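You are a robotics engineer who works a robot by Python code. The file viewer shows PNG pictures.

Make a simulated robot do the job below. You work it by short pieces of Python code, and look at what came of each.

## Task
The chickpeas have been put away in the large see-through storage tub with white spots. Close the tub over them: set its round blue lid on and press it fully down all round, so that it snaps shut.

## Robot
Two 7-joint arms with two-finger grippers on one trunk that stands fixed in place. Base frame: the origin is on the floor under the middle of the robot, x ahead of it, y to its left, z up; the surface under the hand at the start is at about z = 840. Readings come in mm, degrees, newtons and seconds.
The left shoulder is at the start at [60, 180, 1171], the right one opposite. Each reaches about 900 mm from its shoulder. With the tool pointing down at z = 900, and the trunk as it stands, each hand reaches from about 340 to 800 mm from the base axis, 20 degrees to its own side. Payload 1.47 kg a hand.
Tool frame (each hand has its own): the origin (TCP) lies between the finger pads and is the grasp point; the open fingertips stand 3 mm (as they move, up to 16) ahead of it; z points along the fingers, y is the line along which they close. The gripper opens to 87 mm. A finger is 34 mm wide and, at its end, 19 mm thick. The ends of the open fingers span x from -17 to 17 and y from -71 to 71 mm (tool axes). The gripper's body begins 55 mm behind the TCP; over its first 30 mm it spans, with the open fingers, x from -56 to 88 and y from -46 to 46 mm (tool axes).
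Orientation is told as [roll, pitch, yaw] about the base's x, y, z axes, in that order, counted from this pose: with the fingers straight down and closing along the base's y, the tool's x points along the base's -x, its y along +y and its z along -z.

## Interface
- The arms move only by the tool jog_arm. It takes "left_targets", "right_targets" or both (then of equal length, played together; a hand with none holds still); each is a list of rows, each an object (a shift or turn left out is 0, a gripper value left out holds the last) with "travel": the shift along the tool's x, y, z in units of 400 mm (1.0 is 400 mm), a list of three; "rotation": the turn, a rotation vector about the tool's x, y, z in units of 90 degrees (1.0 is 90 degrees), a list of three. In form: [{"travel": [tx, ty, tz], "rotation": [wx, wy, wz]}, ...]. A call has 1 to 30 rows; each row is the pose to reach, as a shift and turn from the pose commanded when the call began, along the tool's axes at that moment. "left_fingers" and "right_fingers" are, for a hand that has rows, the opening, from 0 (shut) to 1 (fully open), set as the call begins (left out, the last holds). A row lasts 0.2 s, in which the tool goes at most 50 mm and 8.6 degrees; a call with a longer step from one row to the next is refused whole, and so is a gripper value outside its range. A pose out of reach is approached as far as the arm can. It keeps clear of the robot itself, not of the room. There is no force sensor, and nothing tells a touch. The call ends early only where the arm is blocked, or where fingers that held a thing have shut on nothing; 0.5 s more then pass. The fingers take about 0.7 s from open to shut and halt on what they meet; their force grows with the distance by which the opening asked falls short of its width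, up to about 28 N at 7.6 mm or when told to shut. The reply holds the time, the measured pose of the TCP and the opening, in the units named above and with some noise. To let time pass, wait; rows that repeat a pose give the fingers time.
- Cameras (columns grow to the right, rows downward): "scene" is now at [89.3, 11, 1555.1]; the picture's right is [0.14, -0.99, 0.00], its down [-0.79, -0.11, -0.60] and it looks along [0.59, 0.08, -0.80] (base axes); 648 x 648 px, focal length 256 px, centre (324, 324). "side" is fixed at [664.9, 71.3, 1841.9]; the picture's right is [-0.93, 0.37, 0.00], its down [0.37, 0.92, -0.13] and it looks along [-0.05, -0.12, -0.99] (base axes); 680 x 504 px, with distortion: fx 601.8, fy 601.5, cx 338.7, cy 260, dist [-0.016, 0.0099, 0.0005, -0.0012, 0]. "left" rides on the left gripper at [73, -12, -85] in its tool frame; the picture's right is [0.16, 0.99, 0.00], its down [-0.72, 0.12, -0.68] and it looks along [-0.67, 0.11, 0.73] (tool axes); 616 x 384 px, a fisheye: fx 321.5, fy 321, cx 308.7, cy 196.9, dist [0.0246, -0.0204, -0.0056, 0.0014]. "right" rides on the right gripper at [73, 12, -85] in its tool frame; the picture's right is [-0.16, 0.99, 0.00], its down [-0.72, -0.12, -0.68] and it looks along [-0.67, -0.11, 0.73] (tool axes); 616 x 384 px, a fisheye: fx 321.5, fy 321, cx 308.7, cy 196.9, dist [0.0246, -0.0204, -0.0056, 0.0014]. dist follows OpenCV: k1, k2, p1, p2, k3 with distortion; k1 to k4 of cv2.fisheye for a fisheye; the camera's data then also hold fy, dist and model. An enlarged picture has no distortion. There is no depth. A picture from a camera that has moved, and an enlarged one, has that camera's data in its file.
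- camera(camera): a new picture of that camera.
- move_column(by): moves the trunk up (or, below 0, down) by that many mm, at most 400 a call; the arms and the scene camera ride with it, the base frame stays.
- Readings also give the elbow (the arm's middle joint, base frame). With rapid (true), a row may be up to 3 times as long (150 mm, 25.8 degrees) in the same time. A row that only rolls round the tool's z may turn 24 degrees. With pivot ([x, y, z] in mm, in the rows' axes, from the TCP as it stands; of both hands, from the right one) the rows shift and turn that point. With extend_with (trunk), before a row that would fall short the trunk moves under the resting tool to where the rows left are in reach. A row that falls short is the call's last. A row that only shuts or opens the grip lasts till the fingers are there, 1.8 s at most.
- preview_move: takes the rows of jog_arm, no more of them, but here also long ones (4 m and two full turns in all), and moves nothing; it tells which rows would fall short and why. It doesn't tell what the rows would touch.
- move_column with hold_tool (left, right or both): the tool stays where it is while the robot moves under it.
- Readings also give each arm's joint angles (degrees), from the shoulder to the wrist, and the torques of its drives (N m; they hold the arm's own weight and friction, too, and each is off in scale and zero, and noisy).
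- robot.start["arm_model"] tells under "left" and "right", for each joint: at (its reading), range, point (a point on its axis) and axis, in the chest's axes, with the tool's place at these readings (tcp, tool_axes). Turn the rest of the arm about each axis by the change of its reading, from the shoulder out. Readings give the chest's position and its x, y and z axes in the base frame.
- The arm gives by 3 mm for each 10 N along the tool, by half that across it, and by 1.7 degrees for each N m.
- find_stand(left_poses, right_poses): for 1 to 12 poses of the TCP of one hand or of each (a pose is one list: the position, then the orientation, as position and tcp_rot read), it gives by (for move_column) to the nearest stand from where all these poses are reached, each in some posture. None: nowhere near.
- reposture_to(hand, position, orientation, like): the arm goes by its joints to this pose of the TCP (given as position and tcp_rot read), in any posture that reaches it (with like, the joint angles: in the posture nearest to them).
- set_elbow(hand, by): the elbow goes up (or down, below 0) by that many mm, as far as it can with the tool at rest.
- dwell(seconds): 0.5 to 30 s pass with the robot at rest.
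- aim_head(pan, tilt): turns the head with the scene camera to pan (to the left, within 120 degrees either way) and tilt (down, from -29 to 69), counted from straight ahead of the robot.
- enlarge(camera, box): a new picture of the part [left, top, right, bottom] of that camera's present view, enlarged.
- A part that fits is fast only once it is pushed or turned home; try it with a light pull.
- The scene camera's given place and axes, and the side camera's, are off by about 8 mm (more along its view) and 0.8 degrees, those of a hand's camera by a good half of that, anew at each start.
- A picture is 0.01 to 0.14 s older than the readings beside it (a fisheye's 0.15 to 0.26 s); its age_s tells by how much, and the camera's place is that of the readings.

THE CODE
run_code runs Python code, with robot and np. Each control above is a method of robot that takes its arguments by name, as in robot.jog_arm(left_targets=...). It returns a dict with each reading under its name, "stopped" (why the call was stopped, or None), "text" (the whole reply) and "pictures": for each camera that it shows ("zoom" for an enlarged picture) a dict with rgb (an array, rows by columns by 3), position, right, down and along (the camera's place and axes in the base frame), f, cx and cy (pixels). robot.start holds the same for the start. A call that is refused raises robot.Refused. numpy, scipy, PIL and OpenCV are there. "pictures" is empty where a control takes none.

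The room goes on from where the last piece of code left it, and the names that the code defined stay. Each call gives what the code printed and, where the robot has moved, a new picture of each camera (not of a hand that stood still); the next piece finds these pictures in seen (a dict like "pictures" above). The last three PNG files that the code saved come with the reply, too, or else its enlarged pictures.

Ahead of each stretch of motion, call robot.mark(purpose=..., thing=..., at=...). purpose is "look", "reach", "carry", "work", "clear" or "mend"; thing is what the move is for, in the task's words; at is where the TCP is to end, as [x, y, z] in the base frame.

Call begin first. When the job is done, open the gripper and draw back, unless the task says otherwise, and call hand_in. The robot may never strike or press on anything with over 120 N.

Request:
begin()

```text
The code runs in /workdir/runs/start0.
clock: 0.0
left_position: [480.5, 258.7, 1194.4]
left_tcp_rot: [0.0, 0.0, 0.0]
left_gripper_width: 86.6
left_joint angles: [1.9, 10.8, 2.1, 106.4, -22.7, 64.7, 10.3]
left_joint torques: [-4.06, -14.26, 3.52, -6.73, 0.08, -0.03, 0.05]
left_elbow: [166.4, 299.4, 1497.5]
right_position: [587.9, -216.2, 1160.2]
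right_tcp_rot: [0.1, 0.0, 0.0]
right_gripper_width: 86.7
right_joint angles: [-8.0, 29.5, -7.1, 86.9, -18.3, 65.6, 9.7]
right_joint torques: [-6.44, -15.96, 1.32, -7.4, 0.16, 0.01, 0.02]
right_elbow: [269.9, -257.9, 1462.3]
trunk travel left (down, up): [-170.0, 60.0]
chest position: [31.0, -1.0, 1170.6]
chest axes: [[1.0, 0.0, 0.0], [0.0, 1.0, 0.0], [0.0, 0.0, 1.0]]
head pan, tilt: [7.9, 53.3]
at 0 s; pictures: scene, right, left, side
```

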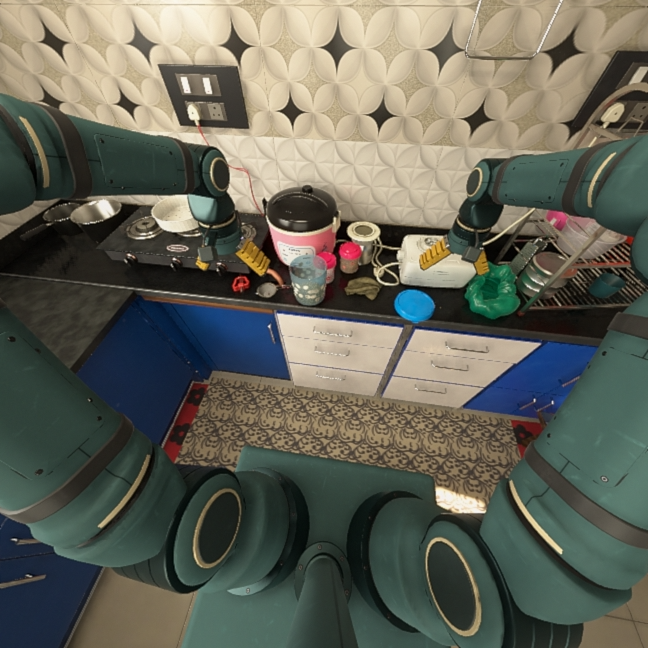

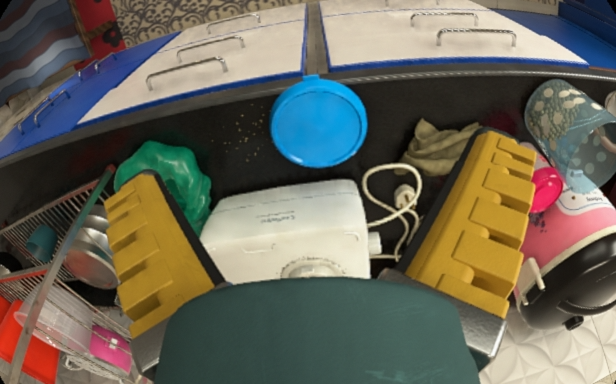

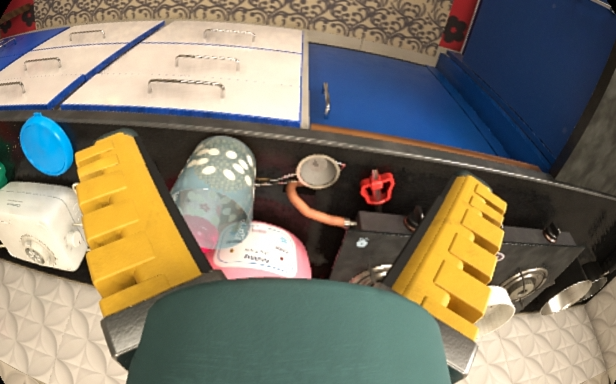

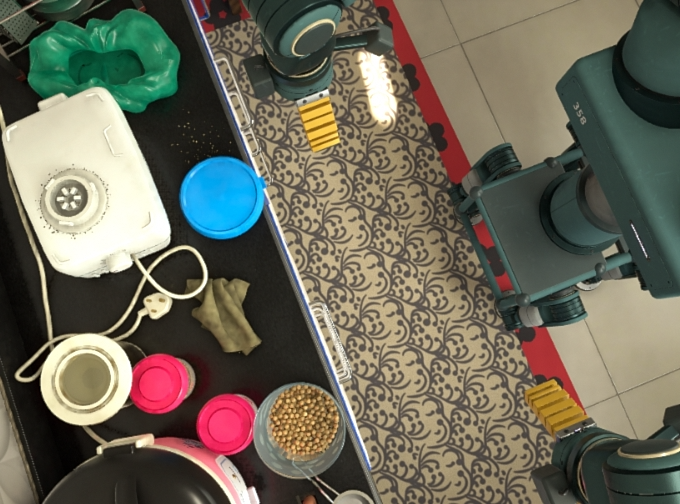

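```python
import numpy as np, cv2
from PIL import Image
st=robot.start
print(st.keys())
for k,v in st['pictures'].items():
    print(k,{a:b for a,b in v.items() if a!='rgb'})
print(st['arm_model'])
z1=robot.enlarge(camera='side',box=[165,140,285,260])
z2=robot.enlarge(camera='side',box=[240,370,360,490])
z3=robot.enlarge(camera='scene',box=[270,230,450,340])
for z in (z1,z2,z3):
    print({a:(b if a!='rgb' else b.shape) for a,b in z['pictures']['zoom'].items()})
```

```text
dict_keys(['stopped', 'text', 'clock', 'left_position', 'left_tcp_rot', 'left_gripper_width', 'left_joint angles', 'left_joint torques', 'left_elbow', 'right_position', 'right_tcp_rot', 'right_gripper_width', 'right_joint angles', 'right_joint torques', 'right_elbow', 'trunk travel left (down, up)', 'chest position', 'chest axes', 'head pan, tilt', 'pictures', 'arm_model'])
scene {'position': array([  89.3,   11. , 1555.1]), 'right': array([ 0.1373, -0.9905,  0.    ]), 'down': array([-0.7943, -0.1101, -0.5975]), 'along': array([ 0.5918,  0.082 , -0.8019]), 'f': 255.9, 'cx': 324.0, 'cy': 324.0, 'age_s': 0.113}
right {'position': array([ 514.9, -205.2, 1245.8]), 'right': array([1.602e-01, 9.871e-01, 6.000e-04]), 'down': array([ 0.7239, -0.1179,  0.6798]), 'along': array([ 0.6711, -0.1085, -0.7335]), 'f': 321.5, 'cx': 308.7, 'cy': 196.9, 'fy': 321.0, 'dist': array([ 0.0246, -0.0204, -0.0056,  0.0014]), 'model': 'fisheye', 'age_s': 0.231}
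left {'position': array([ 406.9,  246.3, 1280.1]), 'right': array([-1.572e-01,  9.875e-01,  5.000e-04]), 'down': array([0.7248, 0.115 , 0.6792]), 'along': array([ 0.6708,  0.1071, -0.7339]), 'f': 321.5, 'cx': 308.7, 'cy': 196.9, 'fy': 321.0, 'dist': array([ 0.0246, -0.0204, -0.0056,  0.0014]), 'model': 'fisheye', 'age_s': 0.197}
side {'position': array([ 664.9,   71.3, 1841.9]), 'right': array([-0.9283,  0.3717,  0.    ]), 'down': array([ 0.3684,  0.9199, -0.1342]), 'along': array([-0.0499, -0.1245, -0.991 ]), 'f': 601.8, 'cx': 338.7, 'cy': 260.0, 'fy': 601.5, 'dist': array([-0.016 ,  0.0099,  0.0005, -0.0012,  0.    ]), 'model': 'radial', 'age_s': 0.103}
{'left': {'at': [1.92, 10.84, 2.1, 106.39, -22.74, 64.66, 10.32], 'range': [[-129.0, 129.0], [-84.0, 118.0], [-147.0, 147.0], [2.0, 147.0], [-164.0, 164.0], [-115.0, 115.0], [-172.0, 172.0]], 'point': [[30.0, 122.9, -155.6], [30.0, 179.7, 0.0], [50.5, 217.1, 100.5], [135.3, 301.9, 328.5], [248.0, 296.1, 313.8], [451.2, 259.1, 216.0], [451.2, 259.1, 146.0]], 'axis': [[0.0, 0.3429, 0.9394], [-0.0334, 0.9388, -0.3427], [-0.1879, -0.3427, -0.9205], [0.0025, 0.937, -0.3494], [-0.8893, 0.1619, 0.4278], [0.1791, 0.9838, 0.0], [-0.0001, 0.0, 1.0]], 'slides': [False, False, False, False, False, False, False], 'tcp': [451.2, 259.1, 23.6], 'tool_axes': [[-1.0, 0.0, -0.0001], [0.0, 1.0, 0.0], [0.0001, 0.0, -1.0]]}, 'right': {'at': [-7.99, 29.52, -7.09, 86.86, -18.25, 65.58, 9.66], 'range': [[-129.0, 129.0], [-84.0, 118.0], [-147.0, 147.0], [2.0, 147.0], [-164.0, 164.0], [-115.0, 115.0], [-172.0, 172.0]], 'point': [[30.0, -122.9, -155.6], [30.0, -179.7, 0.0], [83.3, -205.3, 91.8], [240.4, -258.7, 288.8], [353.4, -251.4, 276.8], [558.5, -216.5, 182.4], [558.5, -216.6, 112.4]], 'axis': [[0.0, 0.3429, -0.9394], [-0.139, 0.9303, 0.3396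], [0.488, -0.2341, 0.8409], [-0.0316, 0.958, 0.285], [0.8977, 0.1525, -0.4134], [-0.1676, 0.9859, -0.0002], [0.0002, -0.0002, -1.0]], 'slides': [False, False, False, False, False, False, False], 'tcp': [558.5, -216.6, -10.0], 'tool_axes': [[-1.0, 0.0002, -0.0002], [0.0002, 1.0, -0.0002], [0.0002, -0.0002, -1.0]]}}
{'position': array([ 664.9,   71.3, 1841.9]), 'right': array([-0.9283,  0.3717,  0.    ]), 'down': array([ 0.3684,  0.9199, -0.1342]), 'along': array([-0.0499, -0.1245, -0.991 ]), 'f': 2536.2, 'cx': 819.2, 'cy': 506.7, 'age_s': 0.103, 'rgb': (507, 680, 3)}
{'position': array([ 664.9,   71.3, 1841.9]), 'right': array([-0.9283,  0.3717,  0.    ]), 'down': array([ 0.3684,  0.9199, -0.1342]), 'along': array([-0.0499, -0.1245, -0.991 ]), 'f': 2532.7, 'cx': 502.5, 'cy': -463.3, 'age_s': 0.103, 'rgb': (507, 680, 3)}
{'position': array([  89.3,   11. , 1555.1]), 'right': array([ 0.1373, -0.9905,  0.    ]), 'down': array([-0.7943, -0.1101, -0.5975]), 'along': array([ 0.5918,  0.082 , -0.8019]), 'f': 921.3, 'cx': 194.4, 'cy': 464.4, 'age_s': 0.113, 'rgb': (648, 648, 3)}
at 0 s; pictures: 002_zoom.png, 003_zoom.png, 004_zoom.png
```

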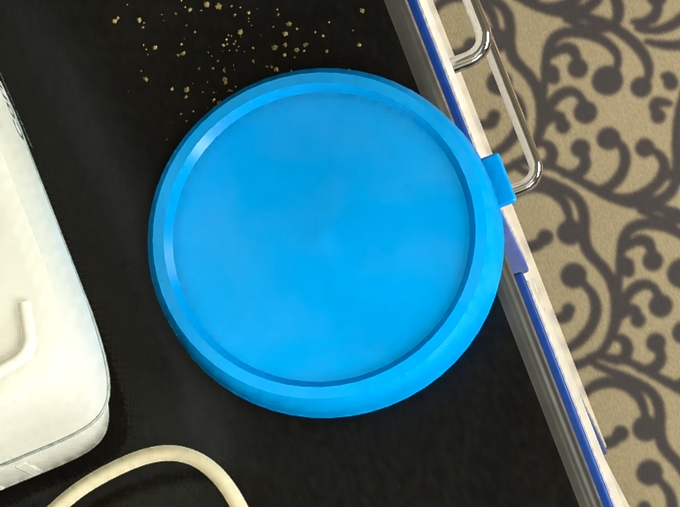

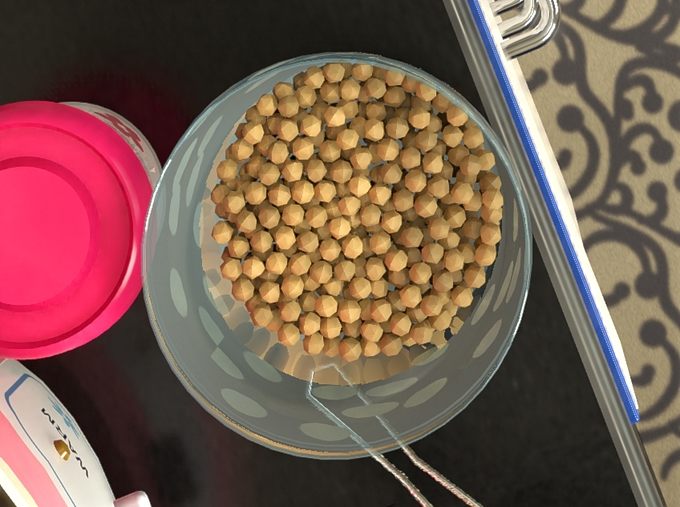

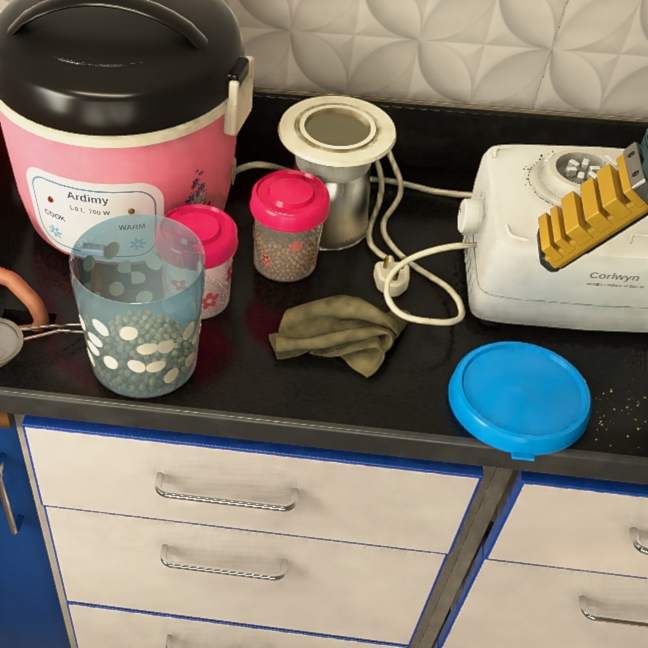

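```python
Z={}
Z['side_lid']=z1['pictures']['zoom'];Z['side_tub']=z2['pictures']['zoom']
Z['scene_lid']=robot.enlarge(camera='scene',box=[385,277,445,337])['pictures']['zoom']
Z['scene_tub']=robot.enlarge(camera='scene',box=[275,245,345,315])['pictures']['zoom']
Z['right_lid']=robot.enlarge(camera='right',box=[250,60,390,180])['pictures']['zoom']
for k in Z: print(k,{a:(b if a!='rgb' else b.shape) for a,b in Z[k].items()})
```

```text
side_lid {'position': array([ 664.9,   71.3, 1841.9]), 'right': array([-0.9283,  0.3717,  0.    ]), 'down': array([ 0.3684,  0.9199, -0.1342]), 'along': array([-0.0499, -0.1245, -0.991 ]), 'f': 2536.2, 'cx': 819.2, 'cy': 506.7, 'age_s': 0.103, 'rgb': (507, 680, 3)}
side_tub {'position': array([ 664.9,   71.3, 1841.9]), 'right': array([-0.9283,  0.3717,  0.    ]), 'down': array([ 0.3684,  0.9199, -0.1342]), 'along': array([-0.0499, -0.1245, -0.991 ]), 'f': 2532.7, 'cx': 502.5, 'cy': -463.3, 'age_s': 0.103, 'rgb': (507, 680, 3)}
scene_lid {'position': array([  89.3,   11. , 1555.1]), 'right': array([ 0.1373, -0.9905,  0.    ]), 'down': array([-0.7943, -0.1101, -0.5975]), 'along': array([ 0.5918,  0.082 , -0.8019]), 'f': 2763.9, 'cx': -658.8, 'cy': 507.6, 'age_s': 0.113, 'rgb': (648, 648, 3)}
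scene_tub {'position': array([  89.3,   11. , 1555.1]), 'right': array([ 0.1373, -0.9905,  0.    ]), 'down': array([-0.7943, -0.1101, -0.5975]), 'along': array([ 0.5918,  0.082 , -0.8019]), 'f': 2369.1, 'cx': 453.6, 'cy': 731.3, 'age_s': 0.113, 'rgb': (648, 648, 3)}
right_lid {'position': array([ 514.9, -205.2, 1245.8]), 'right': array([1.602e-01, 9.871e-01, 6.000e-04]), 'down': array([ 0.7239, -0.1179,  0.6798]), 'along': array([ 0.6711, -0.1085, -0.7335]), 'f': 1309.4, 'cx': 256.6, 'cy': 645.1, 'age_s': 0.231, 'rgb': (616, 616, 3)}
at 0 s; pictures: 005_zoom.png, 006_zoom.png, 007_zoom.png
```

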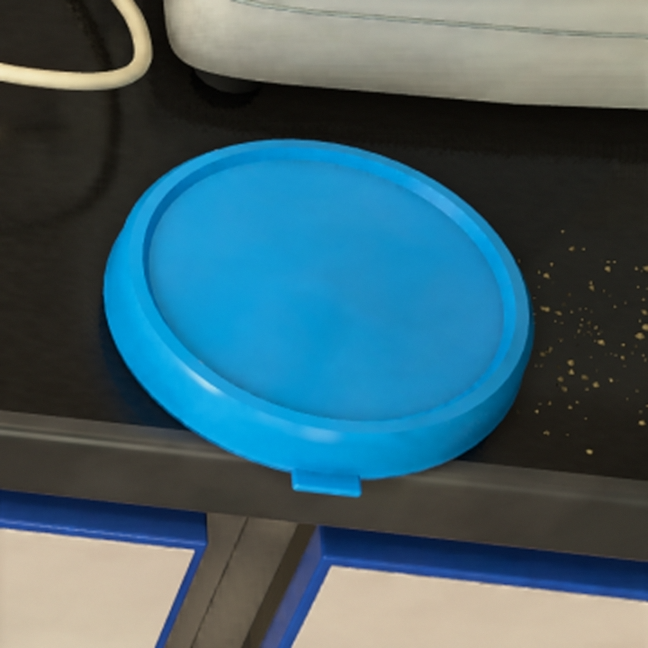

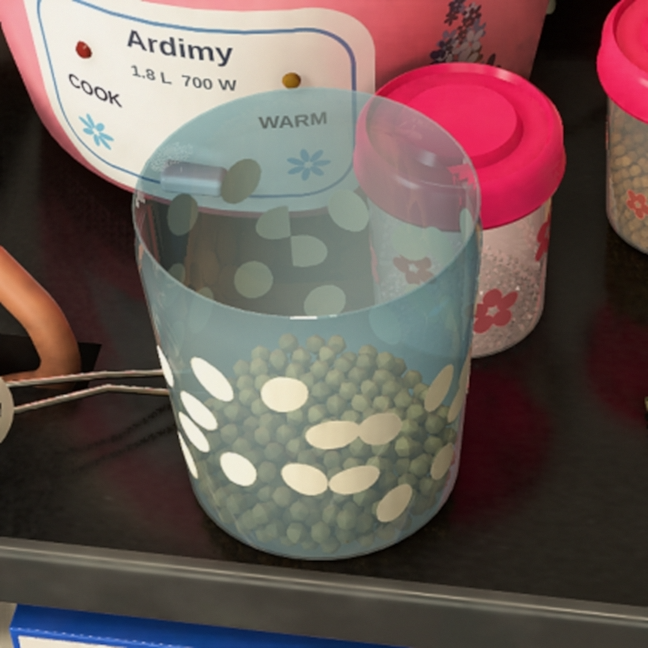

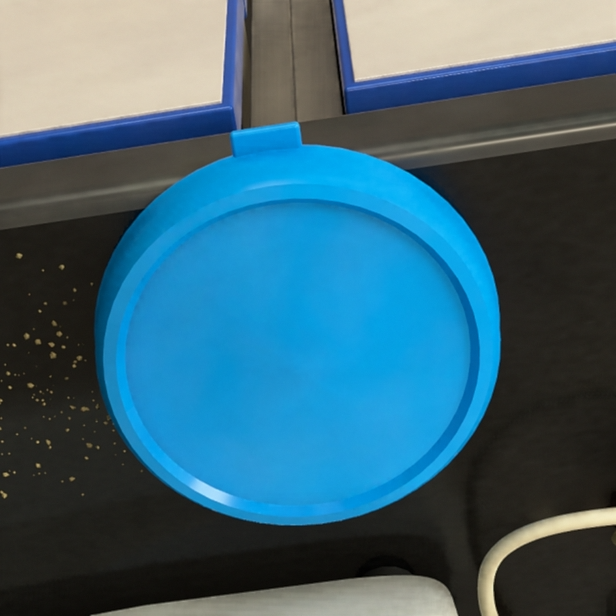

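```python
Z['left_tub']=robot.enlarge(camera='left',box=[150,125,290,265])['pictures']['zoom']
Z['right_tub']=robot.enlarge(camera='right',box=[500,70,616,200])['pictures']['zoom']
Z['left_lid']=robot.enlarge(camera='left',box=[5,100,95,190])['pictures']['zoom']
def ray(c,u,v):
    f=c['f'];fy=c.get('fy',f)
    if c.get('model')=='fisheye':
        K=np.array([[f,0,c['cx']],[0,fy,c['cy']],[0,0,1.]])
        x,y=cv2.fisheye.undistortPoints(np.array([[[u,v]]],float),K,np.array(c['dist'],float)).ravel()
    elif c.get('model')=='radial':
        K=np.array([[f,0,c['cx']],[0,fy,c['cy']],[0,0,1.]])
        x,y=cv2.undistortPoints(np.array([[[u,v]]],float),K,np.array(c['dist'],float)).ravel()
    else:
        x=(u-c['cx'])/f;y=(v-c['cy'])/fy
    d=x*c['right']+y*c['down']+c['along']
    return d/np.linalg.norm(d)
def onz(c,u,v,z):
    d=ray(c,u,v);return c['position']+d*(z-c['position'][2])/d[2]
def proj(c,P):
    P=np.atleast_2d(P)-c['position']
    Q=np.stack([P@c['right'],P@c['down'],P@c['along']],1)
    f=c['f'];fy=c.get('fy',f)
    K=np.array([[f,0,c['cx']],[0,fy,c['cy']],[0,0,1.]])
    if c.get('model')=='fisheye':
        return cv2.fisheye.projectPoints(Q[None].astype(float),np.zeros(3),np.zeros(3),K,np.array(c['dist'],float))[0][0]
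    if c.get('model')=='radial':
        return cv2.projectPoints(Q.astype(float),np.zeros(3),np.zeros(3),K,np.array(c['dist'],float))[0][:,0]
    return np.stack([Q[:,0]/Q[:,2]*f+c['cx'],Q[:,1]/Q[:,2]*fy+c['cy']],1)
def tri(obs):
    A=np.zeros((3,3));b=np.zeros(3)
    for c,u,v in obs:
        d=ray(c,u,v);M=np.eye(3)-np.outer(d,d);A+=M;b+=M@c['position']
    P=np.linalg.solve(A,b)
    return P,[np.linalg.norm(np.cross(ray(c,u,v),P-c['position'])).round(1) for c,u,v in obs]
np.set_printoptions(precision=1,suppress=True)
# tab corners
print(tri([(Z['side_lid'],498,153),(Z['scene_lid'],360,493),(Z['right_lid'],231,133)]))
print(tri([(Z['side_lid'],515,202),(Z['scene_lid'],293,487),(Z['right_lid'],299,124)]))
```

```text
(array([ 679.6, -243. ,  824.8]), [np.float64(2.4), np.float64(4.1), np.float64(4.1)])
(array([ 680.4, -221.3,  823.8]), [np.float64(2.5), np.float64(4.4), np.float64(4.2)])
at 0 s; pictures: 008_zoom.png, 009_zoom.png, 010_zoom.png
```

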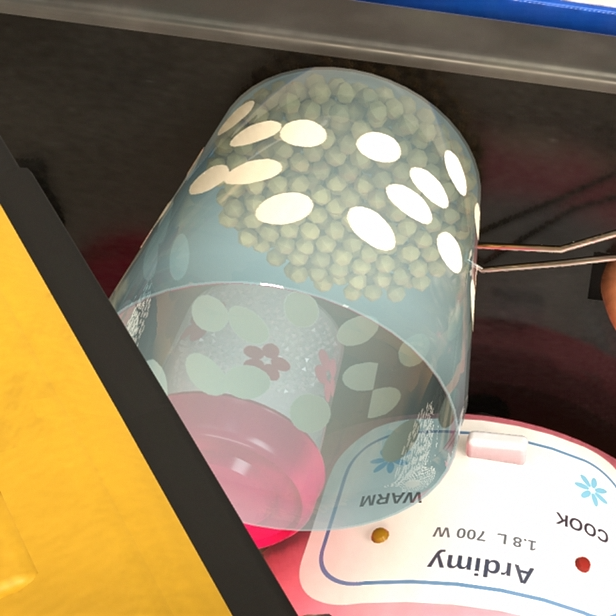

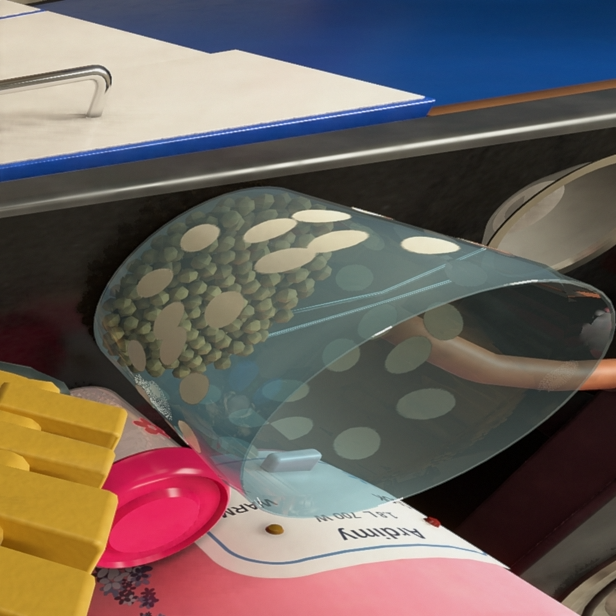

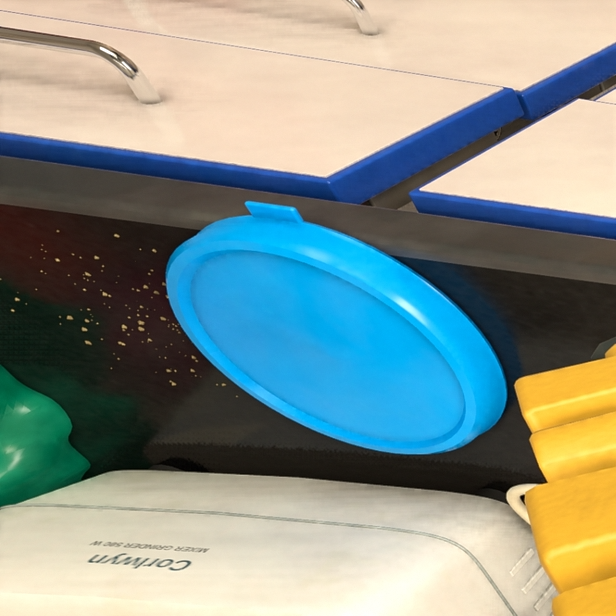

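```python
Z['scene_rg']=robot.enlarge(camera='scene',box=[405,180,515,290])['pictures']['zoom']
Z['scene_lg']=robot.enlarge(camera='scene',box=[175,180,285,290])['pictures']['zoom']
Z['side_rg']=robot.enlarge(camera='side',box=[225,0,405,160])['pictures']['zoom']
```

```text
at 0 s; pictures: 011_zoom.png, 012_zoom.png, 013_zoom.png
```

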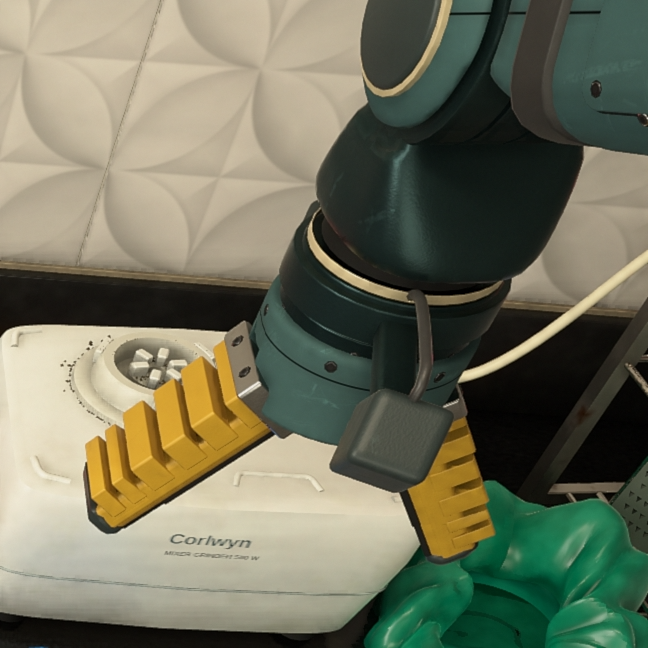

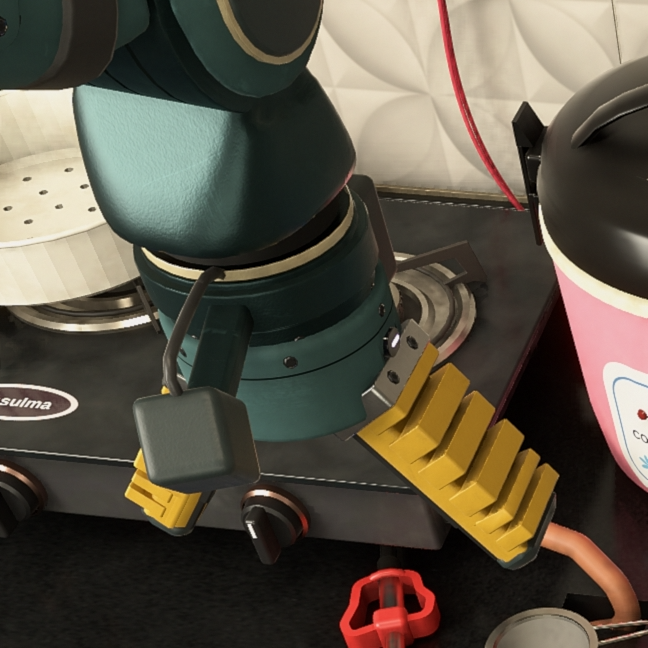

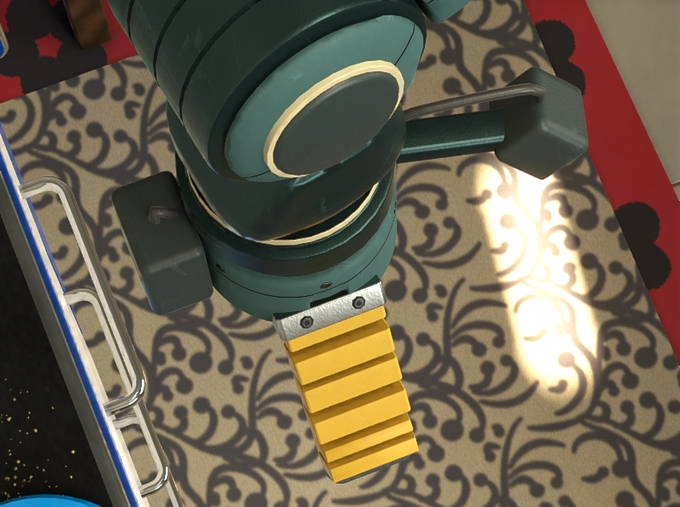

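```python
from scipy.spatial.transform import Rotation as Rot
R0=np.diag([-1.,1,-1])
def rpy2R(rpy): return Rot.from_euler('xyz',rpy,degrees=True).as_matrix()@R0
def R2rpy(R): return Rot.from_matrix(R@R0.T).as_euler('xyz',degrees=True)
Z['r_f1']=robot.enlarge(camera='right',box=[80,150,260,384])['pictures']['zoom']
Z['r_f2']=robot.enlarge(camera='right',box=[370,110,560,370])['pictures']['zoom']
r=robot.camera(camera='right');print(r.keys())
im=Image.fromarray(r['pictures']['right']['rgb']).resize((1848,1152),Image.LANCZOS);im.save('r_big.png')
Image.fromarray(Z['r_f1']['rgb']).save('f1.png');Image.fromarray(Z['r_f2']['rgb']).save('f2.png')
```

```text
dict_keys(['stopped', 'text', 'taken', 'pictures'])
at 0 s; pictures: r_big.png, f1.png, f2.png
```

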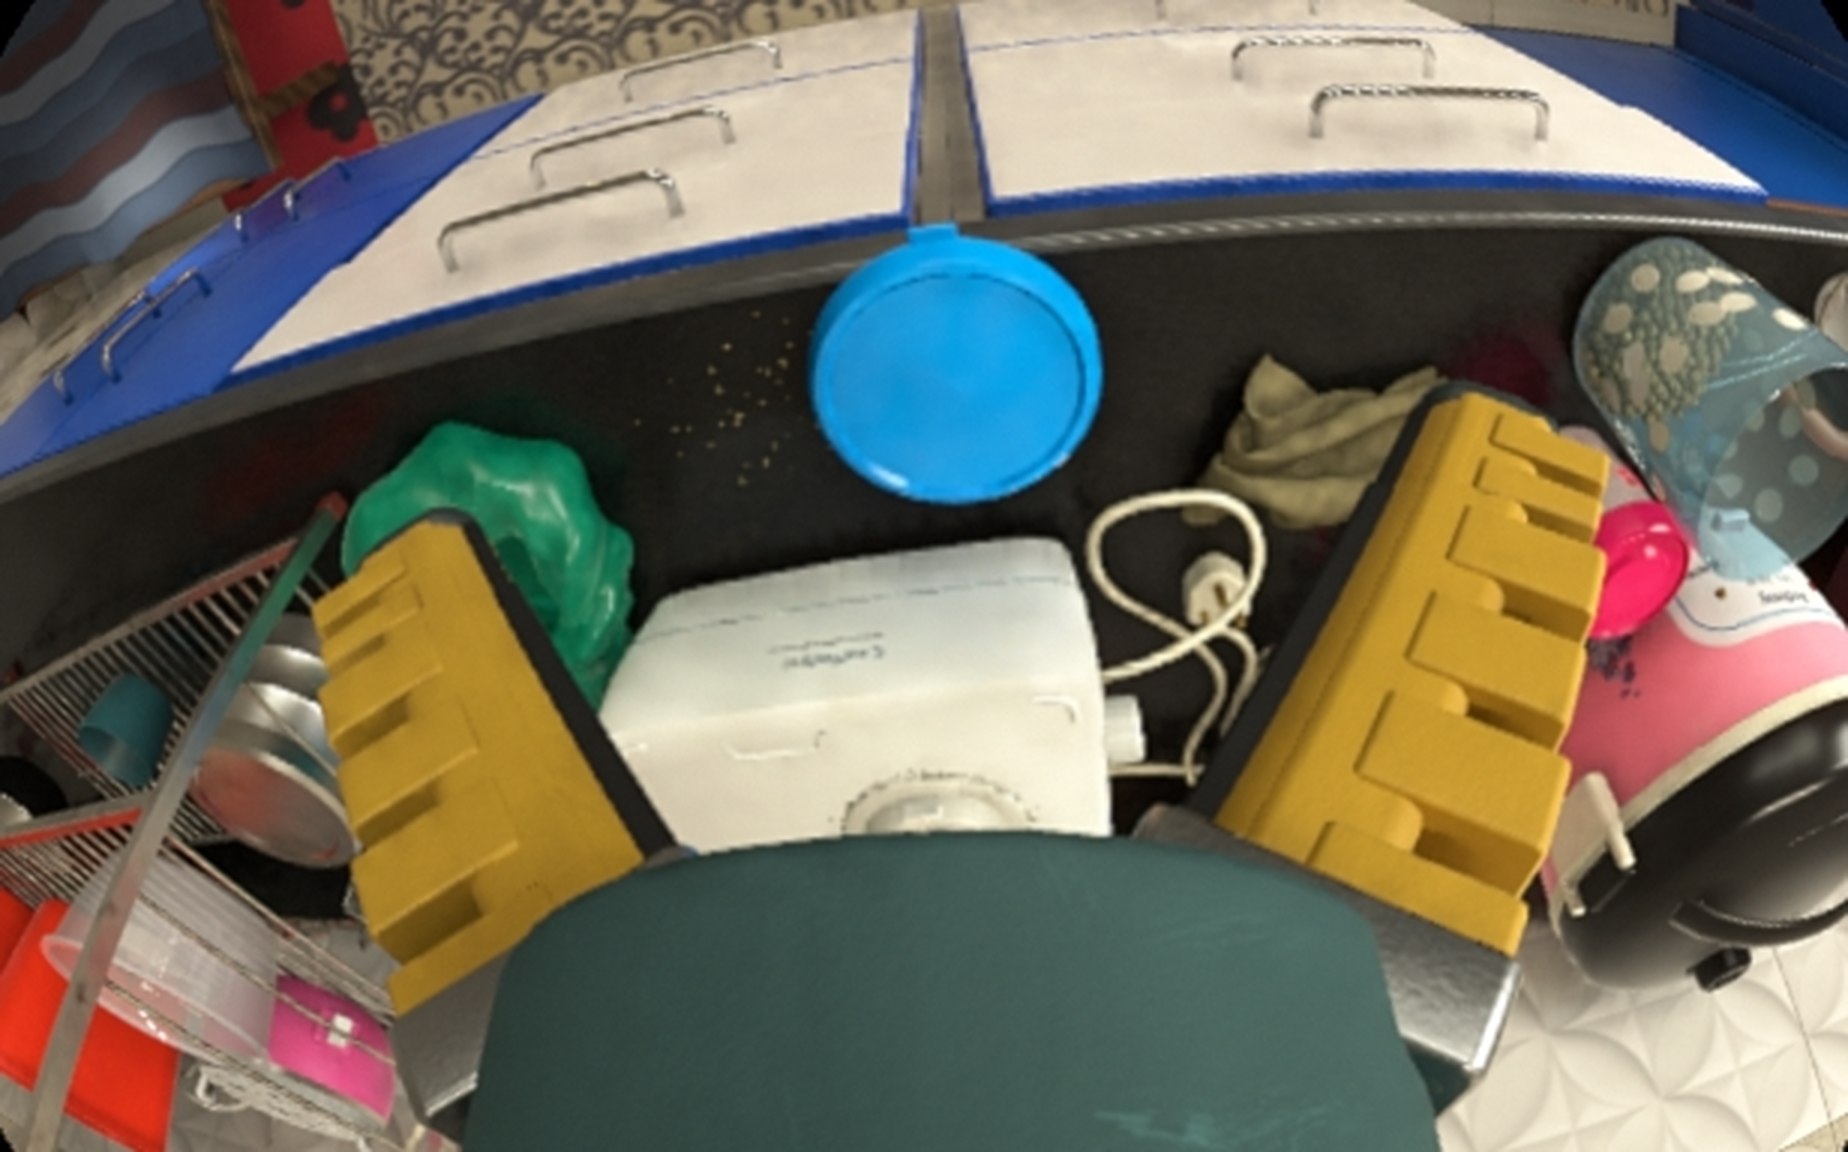

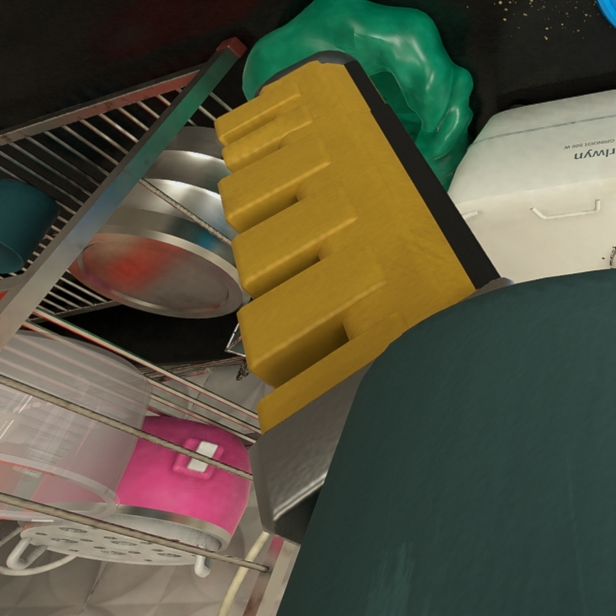

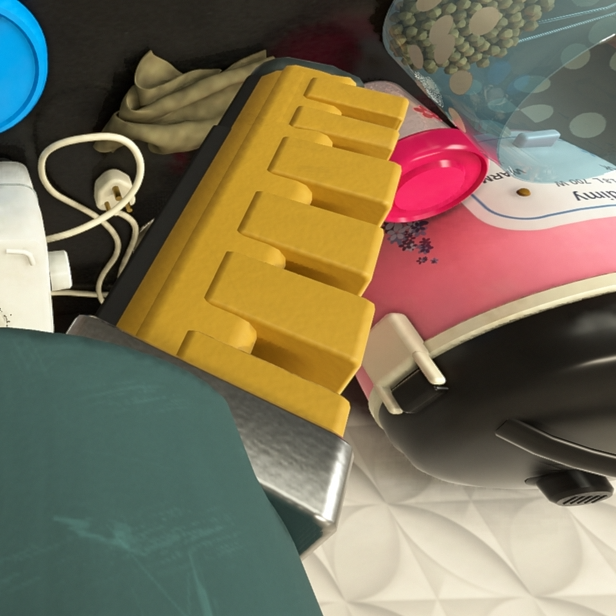

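```python
def toolcam(c,pos,rpy):
    R=rpy2R(rpy);d=dict(c)
    d['position']=R.T@(c['position']-np.array(pos))
    for k in('right','down','along'): d[k]=R.T@c[k]
    return d
def onx(c,u,v,x):
    d=ray(c,u,v);return c['position']+d*(x-c['position'][0])/d[0]
c1=toolcam(Z['r_f1'],st['right_position'],st['right_tcp_rot']);c2=toolcam(Z['r_f2'],st['right_position'],st['right_tcp_rot'])
print(c1['position'])
for nm,u,v in [('pad tip in',355,57),('pad step',385,102),('pad base',500,279),('tip',320,51),('tip out',258,92),('rib1 out',215,118),('rib last',258,408),('yellow in tip',345,66),('yellow in base',475,289)]:
    print(nm,onx(c1,u,v,17),onx(c1,u,v,14),onx(c1,u,v,-14))
for nm,u,v in [('pad tip in',253,68),('pad step',228,125),('pad base',98,315),('tip',283,57),('tip out',360,80),('rib1 out',408,97),('rib last',349,403),('yellow in tip',262,77),('yellow in base',118,326)]:
    print(nm,onx(c2,u,v,17),onx(c2,u,v,14),onx(c2,u,v,-14))
```

```text
[ 73.   11.1 -85.6]
pad tip in [ 17.  -52.   -2.1] [ 14.  -55.4   2.4] [-14.  -87.   44.1]
pad step [ 17.  -41.7 -15.4] [ 14.  -44.6 -11.6] [-14.  -71.   23.4]
pad base [ 17.  -16.3 -48.8] [ 14.  -17.8 -46.9] [-14.  -31.5 -28.5]
tip [ 17.  -60.    1.3] [ 14.  -63.8   5.9] [-14.  -99.4  49.4]
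tip out [ 17.  -66.9  -8.5] [ 14.  -71.   -4.4] [ -14.  -110.    34.1]
rib1 out [ 17.  -71.5 -14. ] [ 14.  -75.9 -10.2] [ -14.  -117.3   25.6]
rib last [ 17.  -38.9 -61.1] [ 14.  -41.6 -59.8] [-14.  -66.6 -47.6]
yellow in tip [ 17.  -52.9  -4.4] [ 14.  -56.4  -0. ] [-14.  -88.4  40.6]
yellow in base [ 17.  -19.  -49.8] [ 14.  -20.6 -47.9] [-14.  -35.6 -30. ]
pad tip in [17.  55.8 -2.5] [14.  58.2  1.9] [-14.   80.5  43.5]
pad step [ 17.   46.3 -17.1] [ 14.   48.2 -13.5] [-14.   65.7  20.7]
pad base [ 17.   20.  -49.1] [ 14.   20.5 -47.1] [-14.   24.9 -28.9]
tip [17.  61.6 -0.4] [14.  64.3  4.2] [-14.   89.6  46.8]
tip out [ 17.   69.2 -10. ] [14.  72.3 -5.9] [-14.  101.3  31.9]
rib1 out [ 17.   72.9 -15.8] [ 14.   76.3 -12.1] [-14.  107.2  22.8]
rib last [ 17.   41.3 -61.4] [ 14.   42.9 -60.1] [-14.  58. -48.]
yellow in tip [17.  56.  -5.5] [14.  58.4 -1.3] [-14.   80.9  38.8]
yellow in base [ 17.   21.9 -50.8] [ 14.   22.5 -48.9] [-14.   27.9 -31.5]
at 0 s; pictures: none, as the robot has not moved
```

```python
Z['right_lid2']=robot.enlarge(camera='right',box=[265,68,373,172])['pictures']['zoom']
Z['right_lid3']=robot.enlarge(camera='right',box=[285,60,345,120])['pictures']['zoom']
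Z['side_lid2']=robot.enlarge(camera='side',box=[175,152,275,244])['pictures']['zoom']
def enh(im,s=2):
    g=im.astype(float)
    b=cv2.GaussianBlur(g,(0,0),6)
    o=np.clip(g+2.5*(cv2.GaussianBlur(g,(0,0),0.8)-b),0,255).astype(np.uint8)
    return cv2.resize(o,None,fx=s,fy=s,interpolation=cv2.INTER_CUBIC)
for k in ('right_lid2','right_lid3','side_lid2'): Image.fromarray(enh(Z[k]['rgb'])).save(k+'.png')
```

```text
at 0 s; pictures: right_lid2.png, right_lid3.png, side_lid2.png
```

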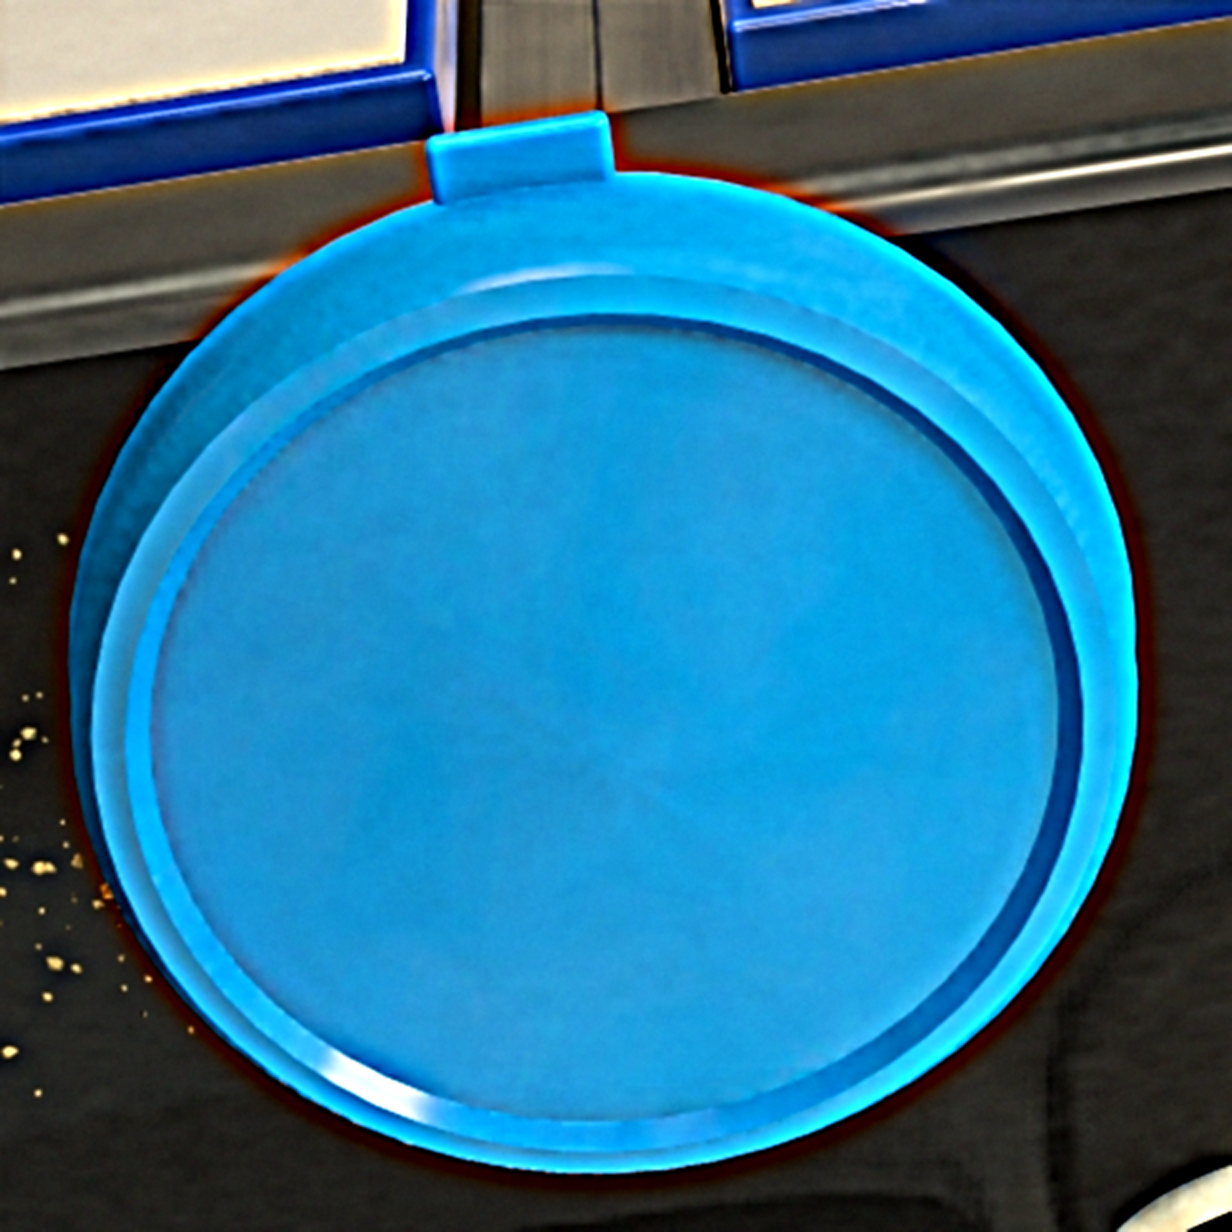

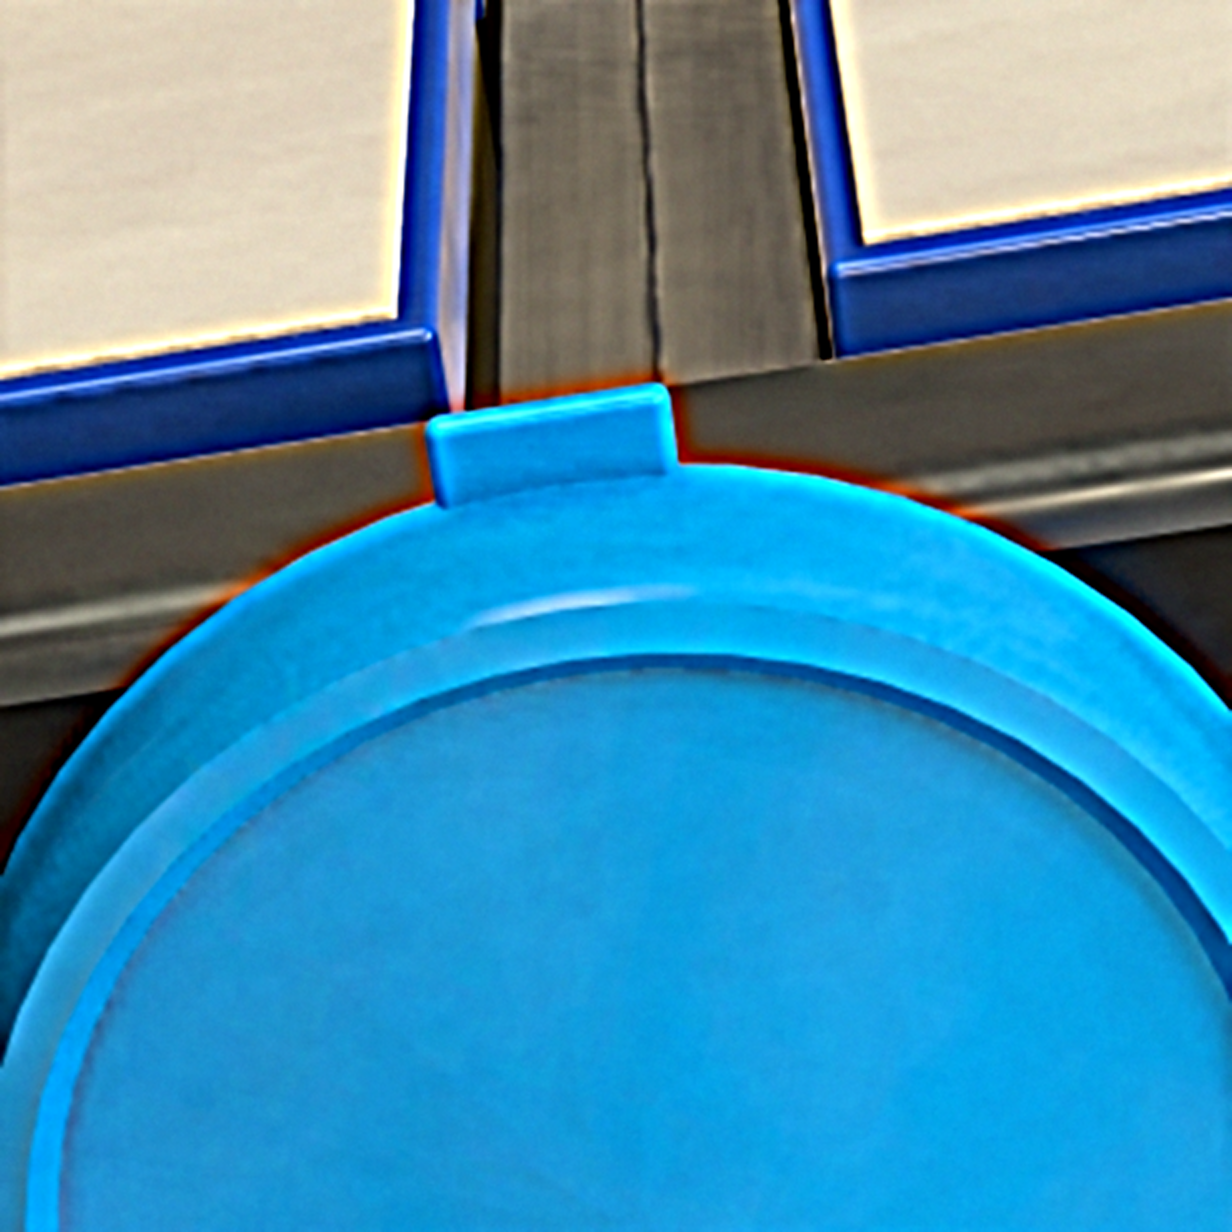

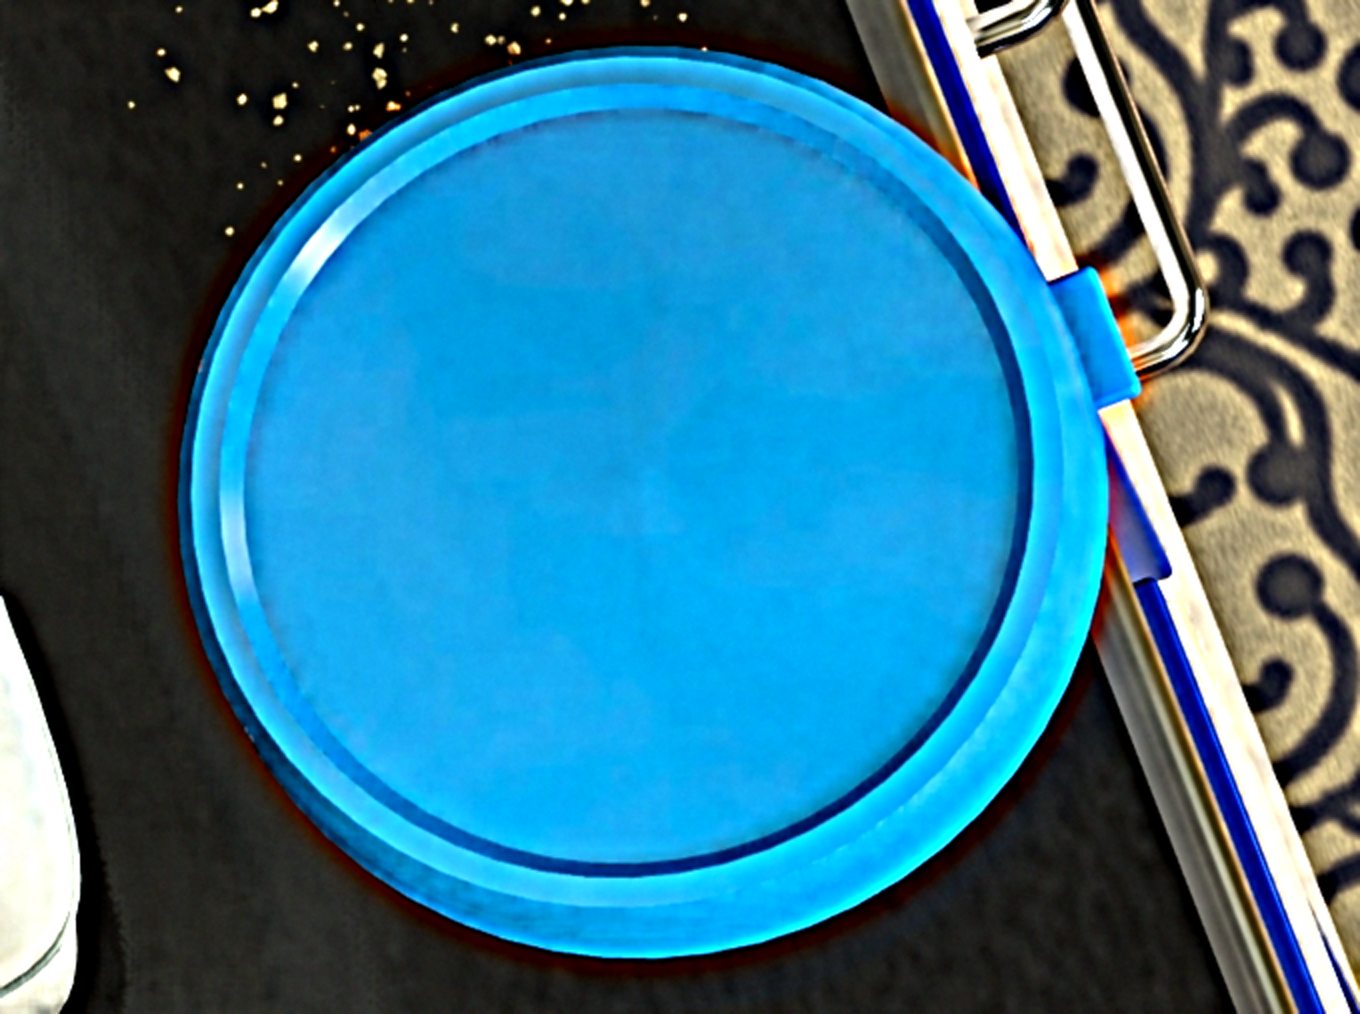

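```python
from scipy.optimize import least_squares
pr=[[(70,660),(76,590),(100,500),(195,340),(277,272),(360,228),(433,203),(660,172),(745,183),(825,207),(900,242),(1030,350),(1080,420),(1115,500),(1133,590),(1138,690)],
[(94,740),(105,620),(150,520),(225,428),(330,347),(470,292),(620,276),(780,300),(900,355),(1000,440),(1075,545),(1110,660), (600,1172),(400,1140),(300,1093),(800,1135)],
[(128,730),(140,620),(200,500),(300,402),(450,332),(600,313),(750,331),(900,396),(1020,515),(1075,650),(1084,720),(1060,860),(980,990),(860,1085),(600,1152),(420,1122),(325,1078),(200,965),(150,875)],
[(152,720),(170,600),(600,325),(750,346),(900,415),(1000,520),(1057,720),(1030,860),(950,980),(800,1082),(600,1121),(430,1095),(335,1050),(200,915)]]
c=Z['right_lid2']
def res(p,z0=840):
    r=[]
    for i,pts in enumerate(pr):
        z=z0+(0 if i==0 else p[5+i])
        for u,v in pts:
            P=onz(c,u/2,v/2,z);r.append(np.hypot(P[0]-p[0],P[1]-p[1])-p[2+i])
    return r
s=least_squares(res,[750,-230,70,65,60,57,15,15,13]);print(s.x,np.std(s.fun))
for u,v in [(427,138),(606,110),(437,203),(615,175),(0,370),(190,341),(905,235),(1232,187)]: print(onz(c,u/2,v/2,840))
# tub rim
tubpts={'side_tub':[(143,262),(152,195),(190,127),(250,76),(335,52),(420,68),(480,112),(520,180),(532,250),(518,325),(470,400),(400,447),(335,459),(260,445),(195,400),(155,330)],
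'scene_tub':[(133,205),(150,160),(200,114),(260,92),(310,87),(380,96),(440,127),(475,175),(482,210),(460,262),(400,302),(350,315),(300,318),(230,306),(170,275),(140,237)],
'left_tub':[(135,303),(190,286),(250,282),(320,296),(385,328),(435,373),(460,420),(458,460),(425,502),(370,524),(310,531),(250,525)],
'right_tub':[(243,462),(255,425),(300,380),(360,341),(430,308),(500,286),(560,279),(600,292),(614,320),(600,362),(550,415),(480,463),(400,498),(330,514),(275,508),(250,488)]}
def rest(p):
    r=[]
    for k,pts in tubpts.items():
        for u,v in pts:
            P=onz(Z[k],u,v,p[2]);r.append(np.hypot(P[0]-p[0],P[1]-p[1])-p[3])
    return r
s=least_squares(rest,[740,170,990,65]);print(s.x,np.std(s.fun))
def fitc(c,pts,z):
    P=np.array([onz(c,u,v,z) for u,v in pts])
    s=least_squares(lambda p:np.hypot(P[:,0]-p[0],P[:,1]-p[1])-p[2],[*P.mean(0)[:2],60]);return s.x,np.std(s.fun).round(2)
for z in (980,990,1000):
  for k,pts in tubpts.items(): print(z,k,fitc(Z[k],pts,z))
```

```text
[ 747.5 -228.7   70.4   65.3   61.4   58.4   17.8   18.2   15.5] 0.35157579772713377
[ 670.8 -238.5  840. ]
[ 671.  -217.2  840. ]
[ 678.7 -238.6  840. ]
[ 678.7 -217.2  840. ]
[ 690.6 -295.4  840. ]
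[ 690.7 -271.5  840. ]
[ 691.5 -183.8  840. ]
[ 691.9 -145.   840. ]
[755.9 161.  976.3  64.1] 4.608395516637615
980 side_tub (array([761.1, 164.8,  64.9]), np.float64(0.66))
980 scene_tub (array([746. , 155.2,  63.1]), np.float64(0.76))
980 left_tub (array([752.2, 155.4,  63.6]), np.float64(0.55))
980 right_tub (array([752.7, 160.3,  63.3]), np.float64(1.54))
990 side_tub (array([760. , 163.7,  64.2]), np.float64(0.65))
990 scene_tub (array([734.6, 152.7,  62. ]), np.float64(0.74))
990 left_tub (array([740.7, 158.4,  61.5]), np.float64(0.54))
990 right_tub (array([743.8, 146.6,  60.9]), np.float64(1.48))
1000 side_tub (array([758.9, 162.6,  63.4]), np.float64(0.64))
1000 scene_tub (array([723.2, 150.2,  60.9]), np.float64(0.73))
1000 left_tub (array([729.2, 161.5,  59.4]), np.float64(0.52))
1000 right_tub (array([734.8, 132.8,  58.6]), np.float64(1.42))
at 0 s; pictures: none, as the robot has not moved
```

```python
Z['side_a']=robot.enlarge(camera='side',box=[170,40,330,220])['pictures']['zoom']
Z['side_b']=robot.enlarge(camera='side',box=[190,280,400,504])['pictures']['zoom']
Z['scene_a']=robot.enlarge(camera='scene',box=[390,270,510,390])['pictures']['zoom']
def big(k,s=2):
    Image.fromarray(cv2.resize(Z[k]['rgb'],None,fx=s,fy=s,interpolation=cv2.INTER_CUBIC)).save(k+'.png')
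for k in ('side_a','side_b','scene_a'): big(k)
```

```text
at 0 s; pictures: side_a.png, side_b.png, scene_a.png
```

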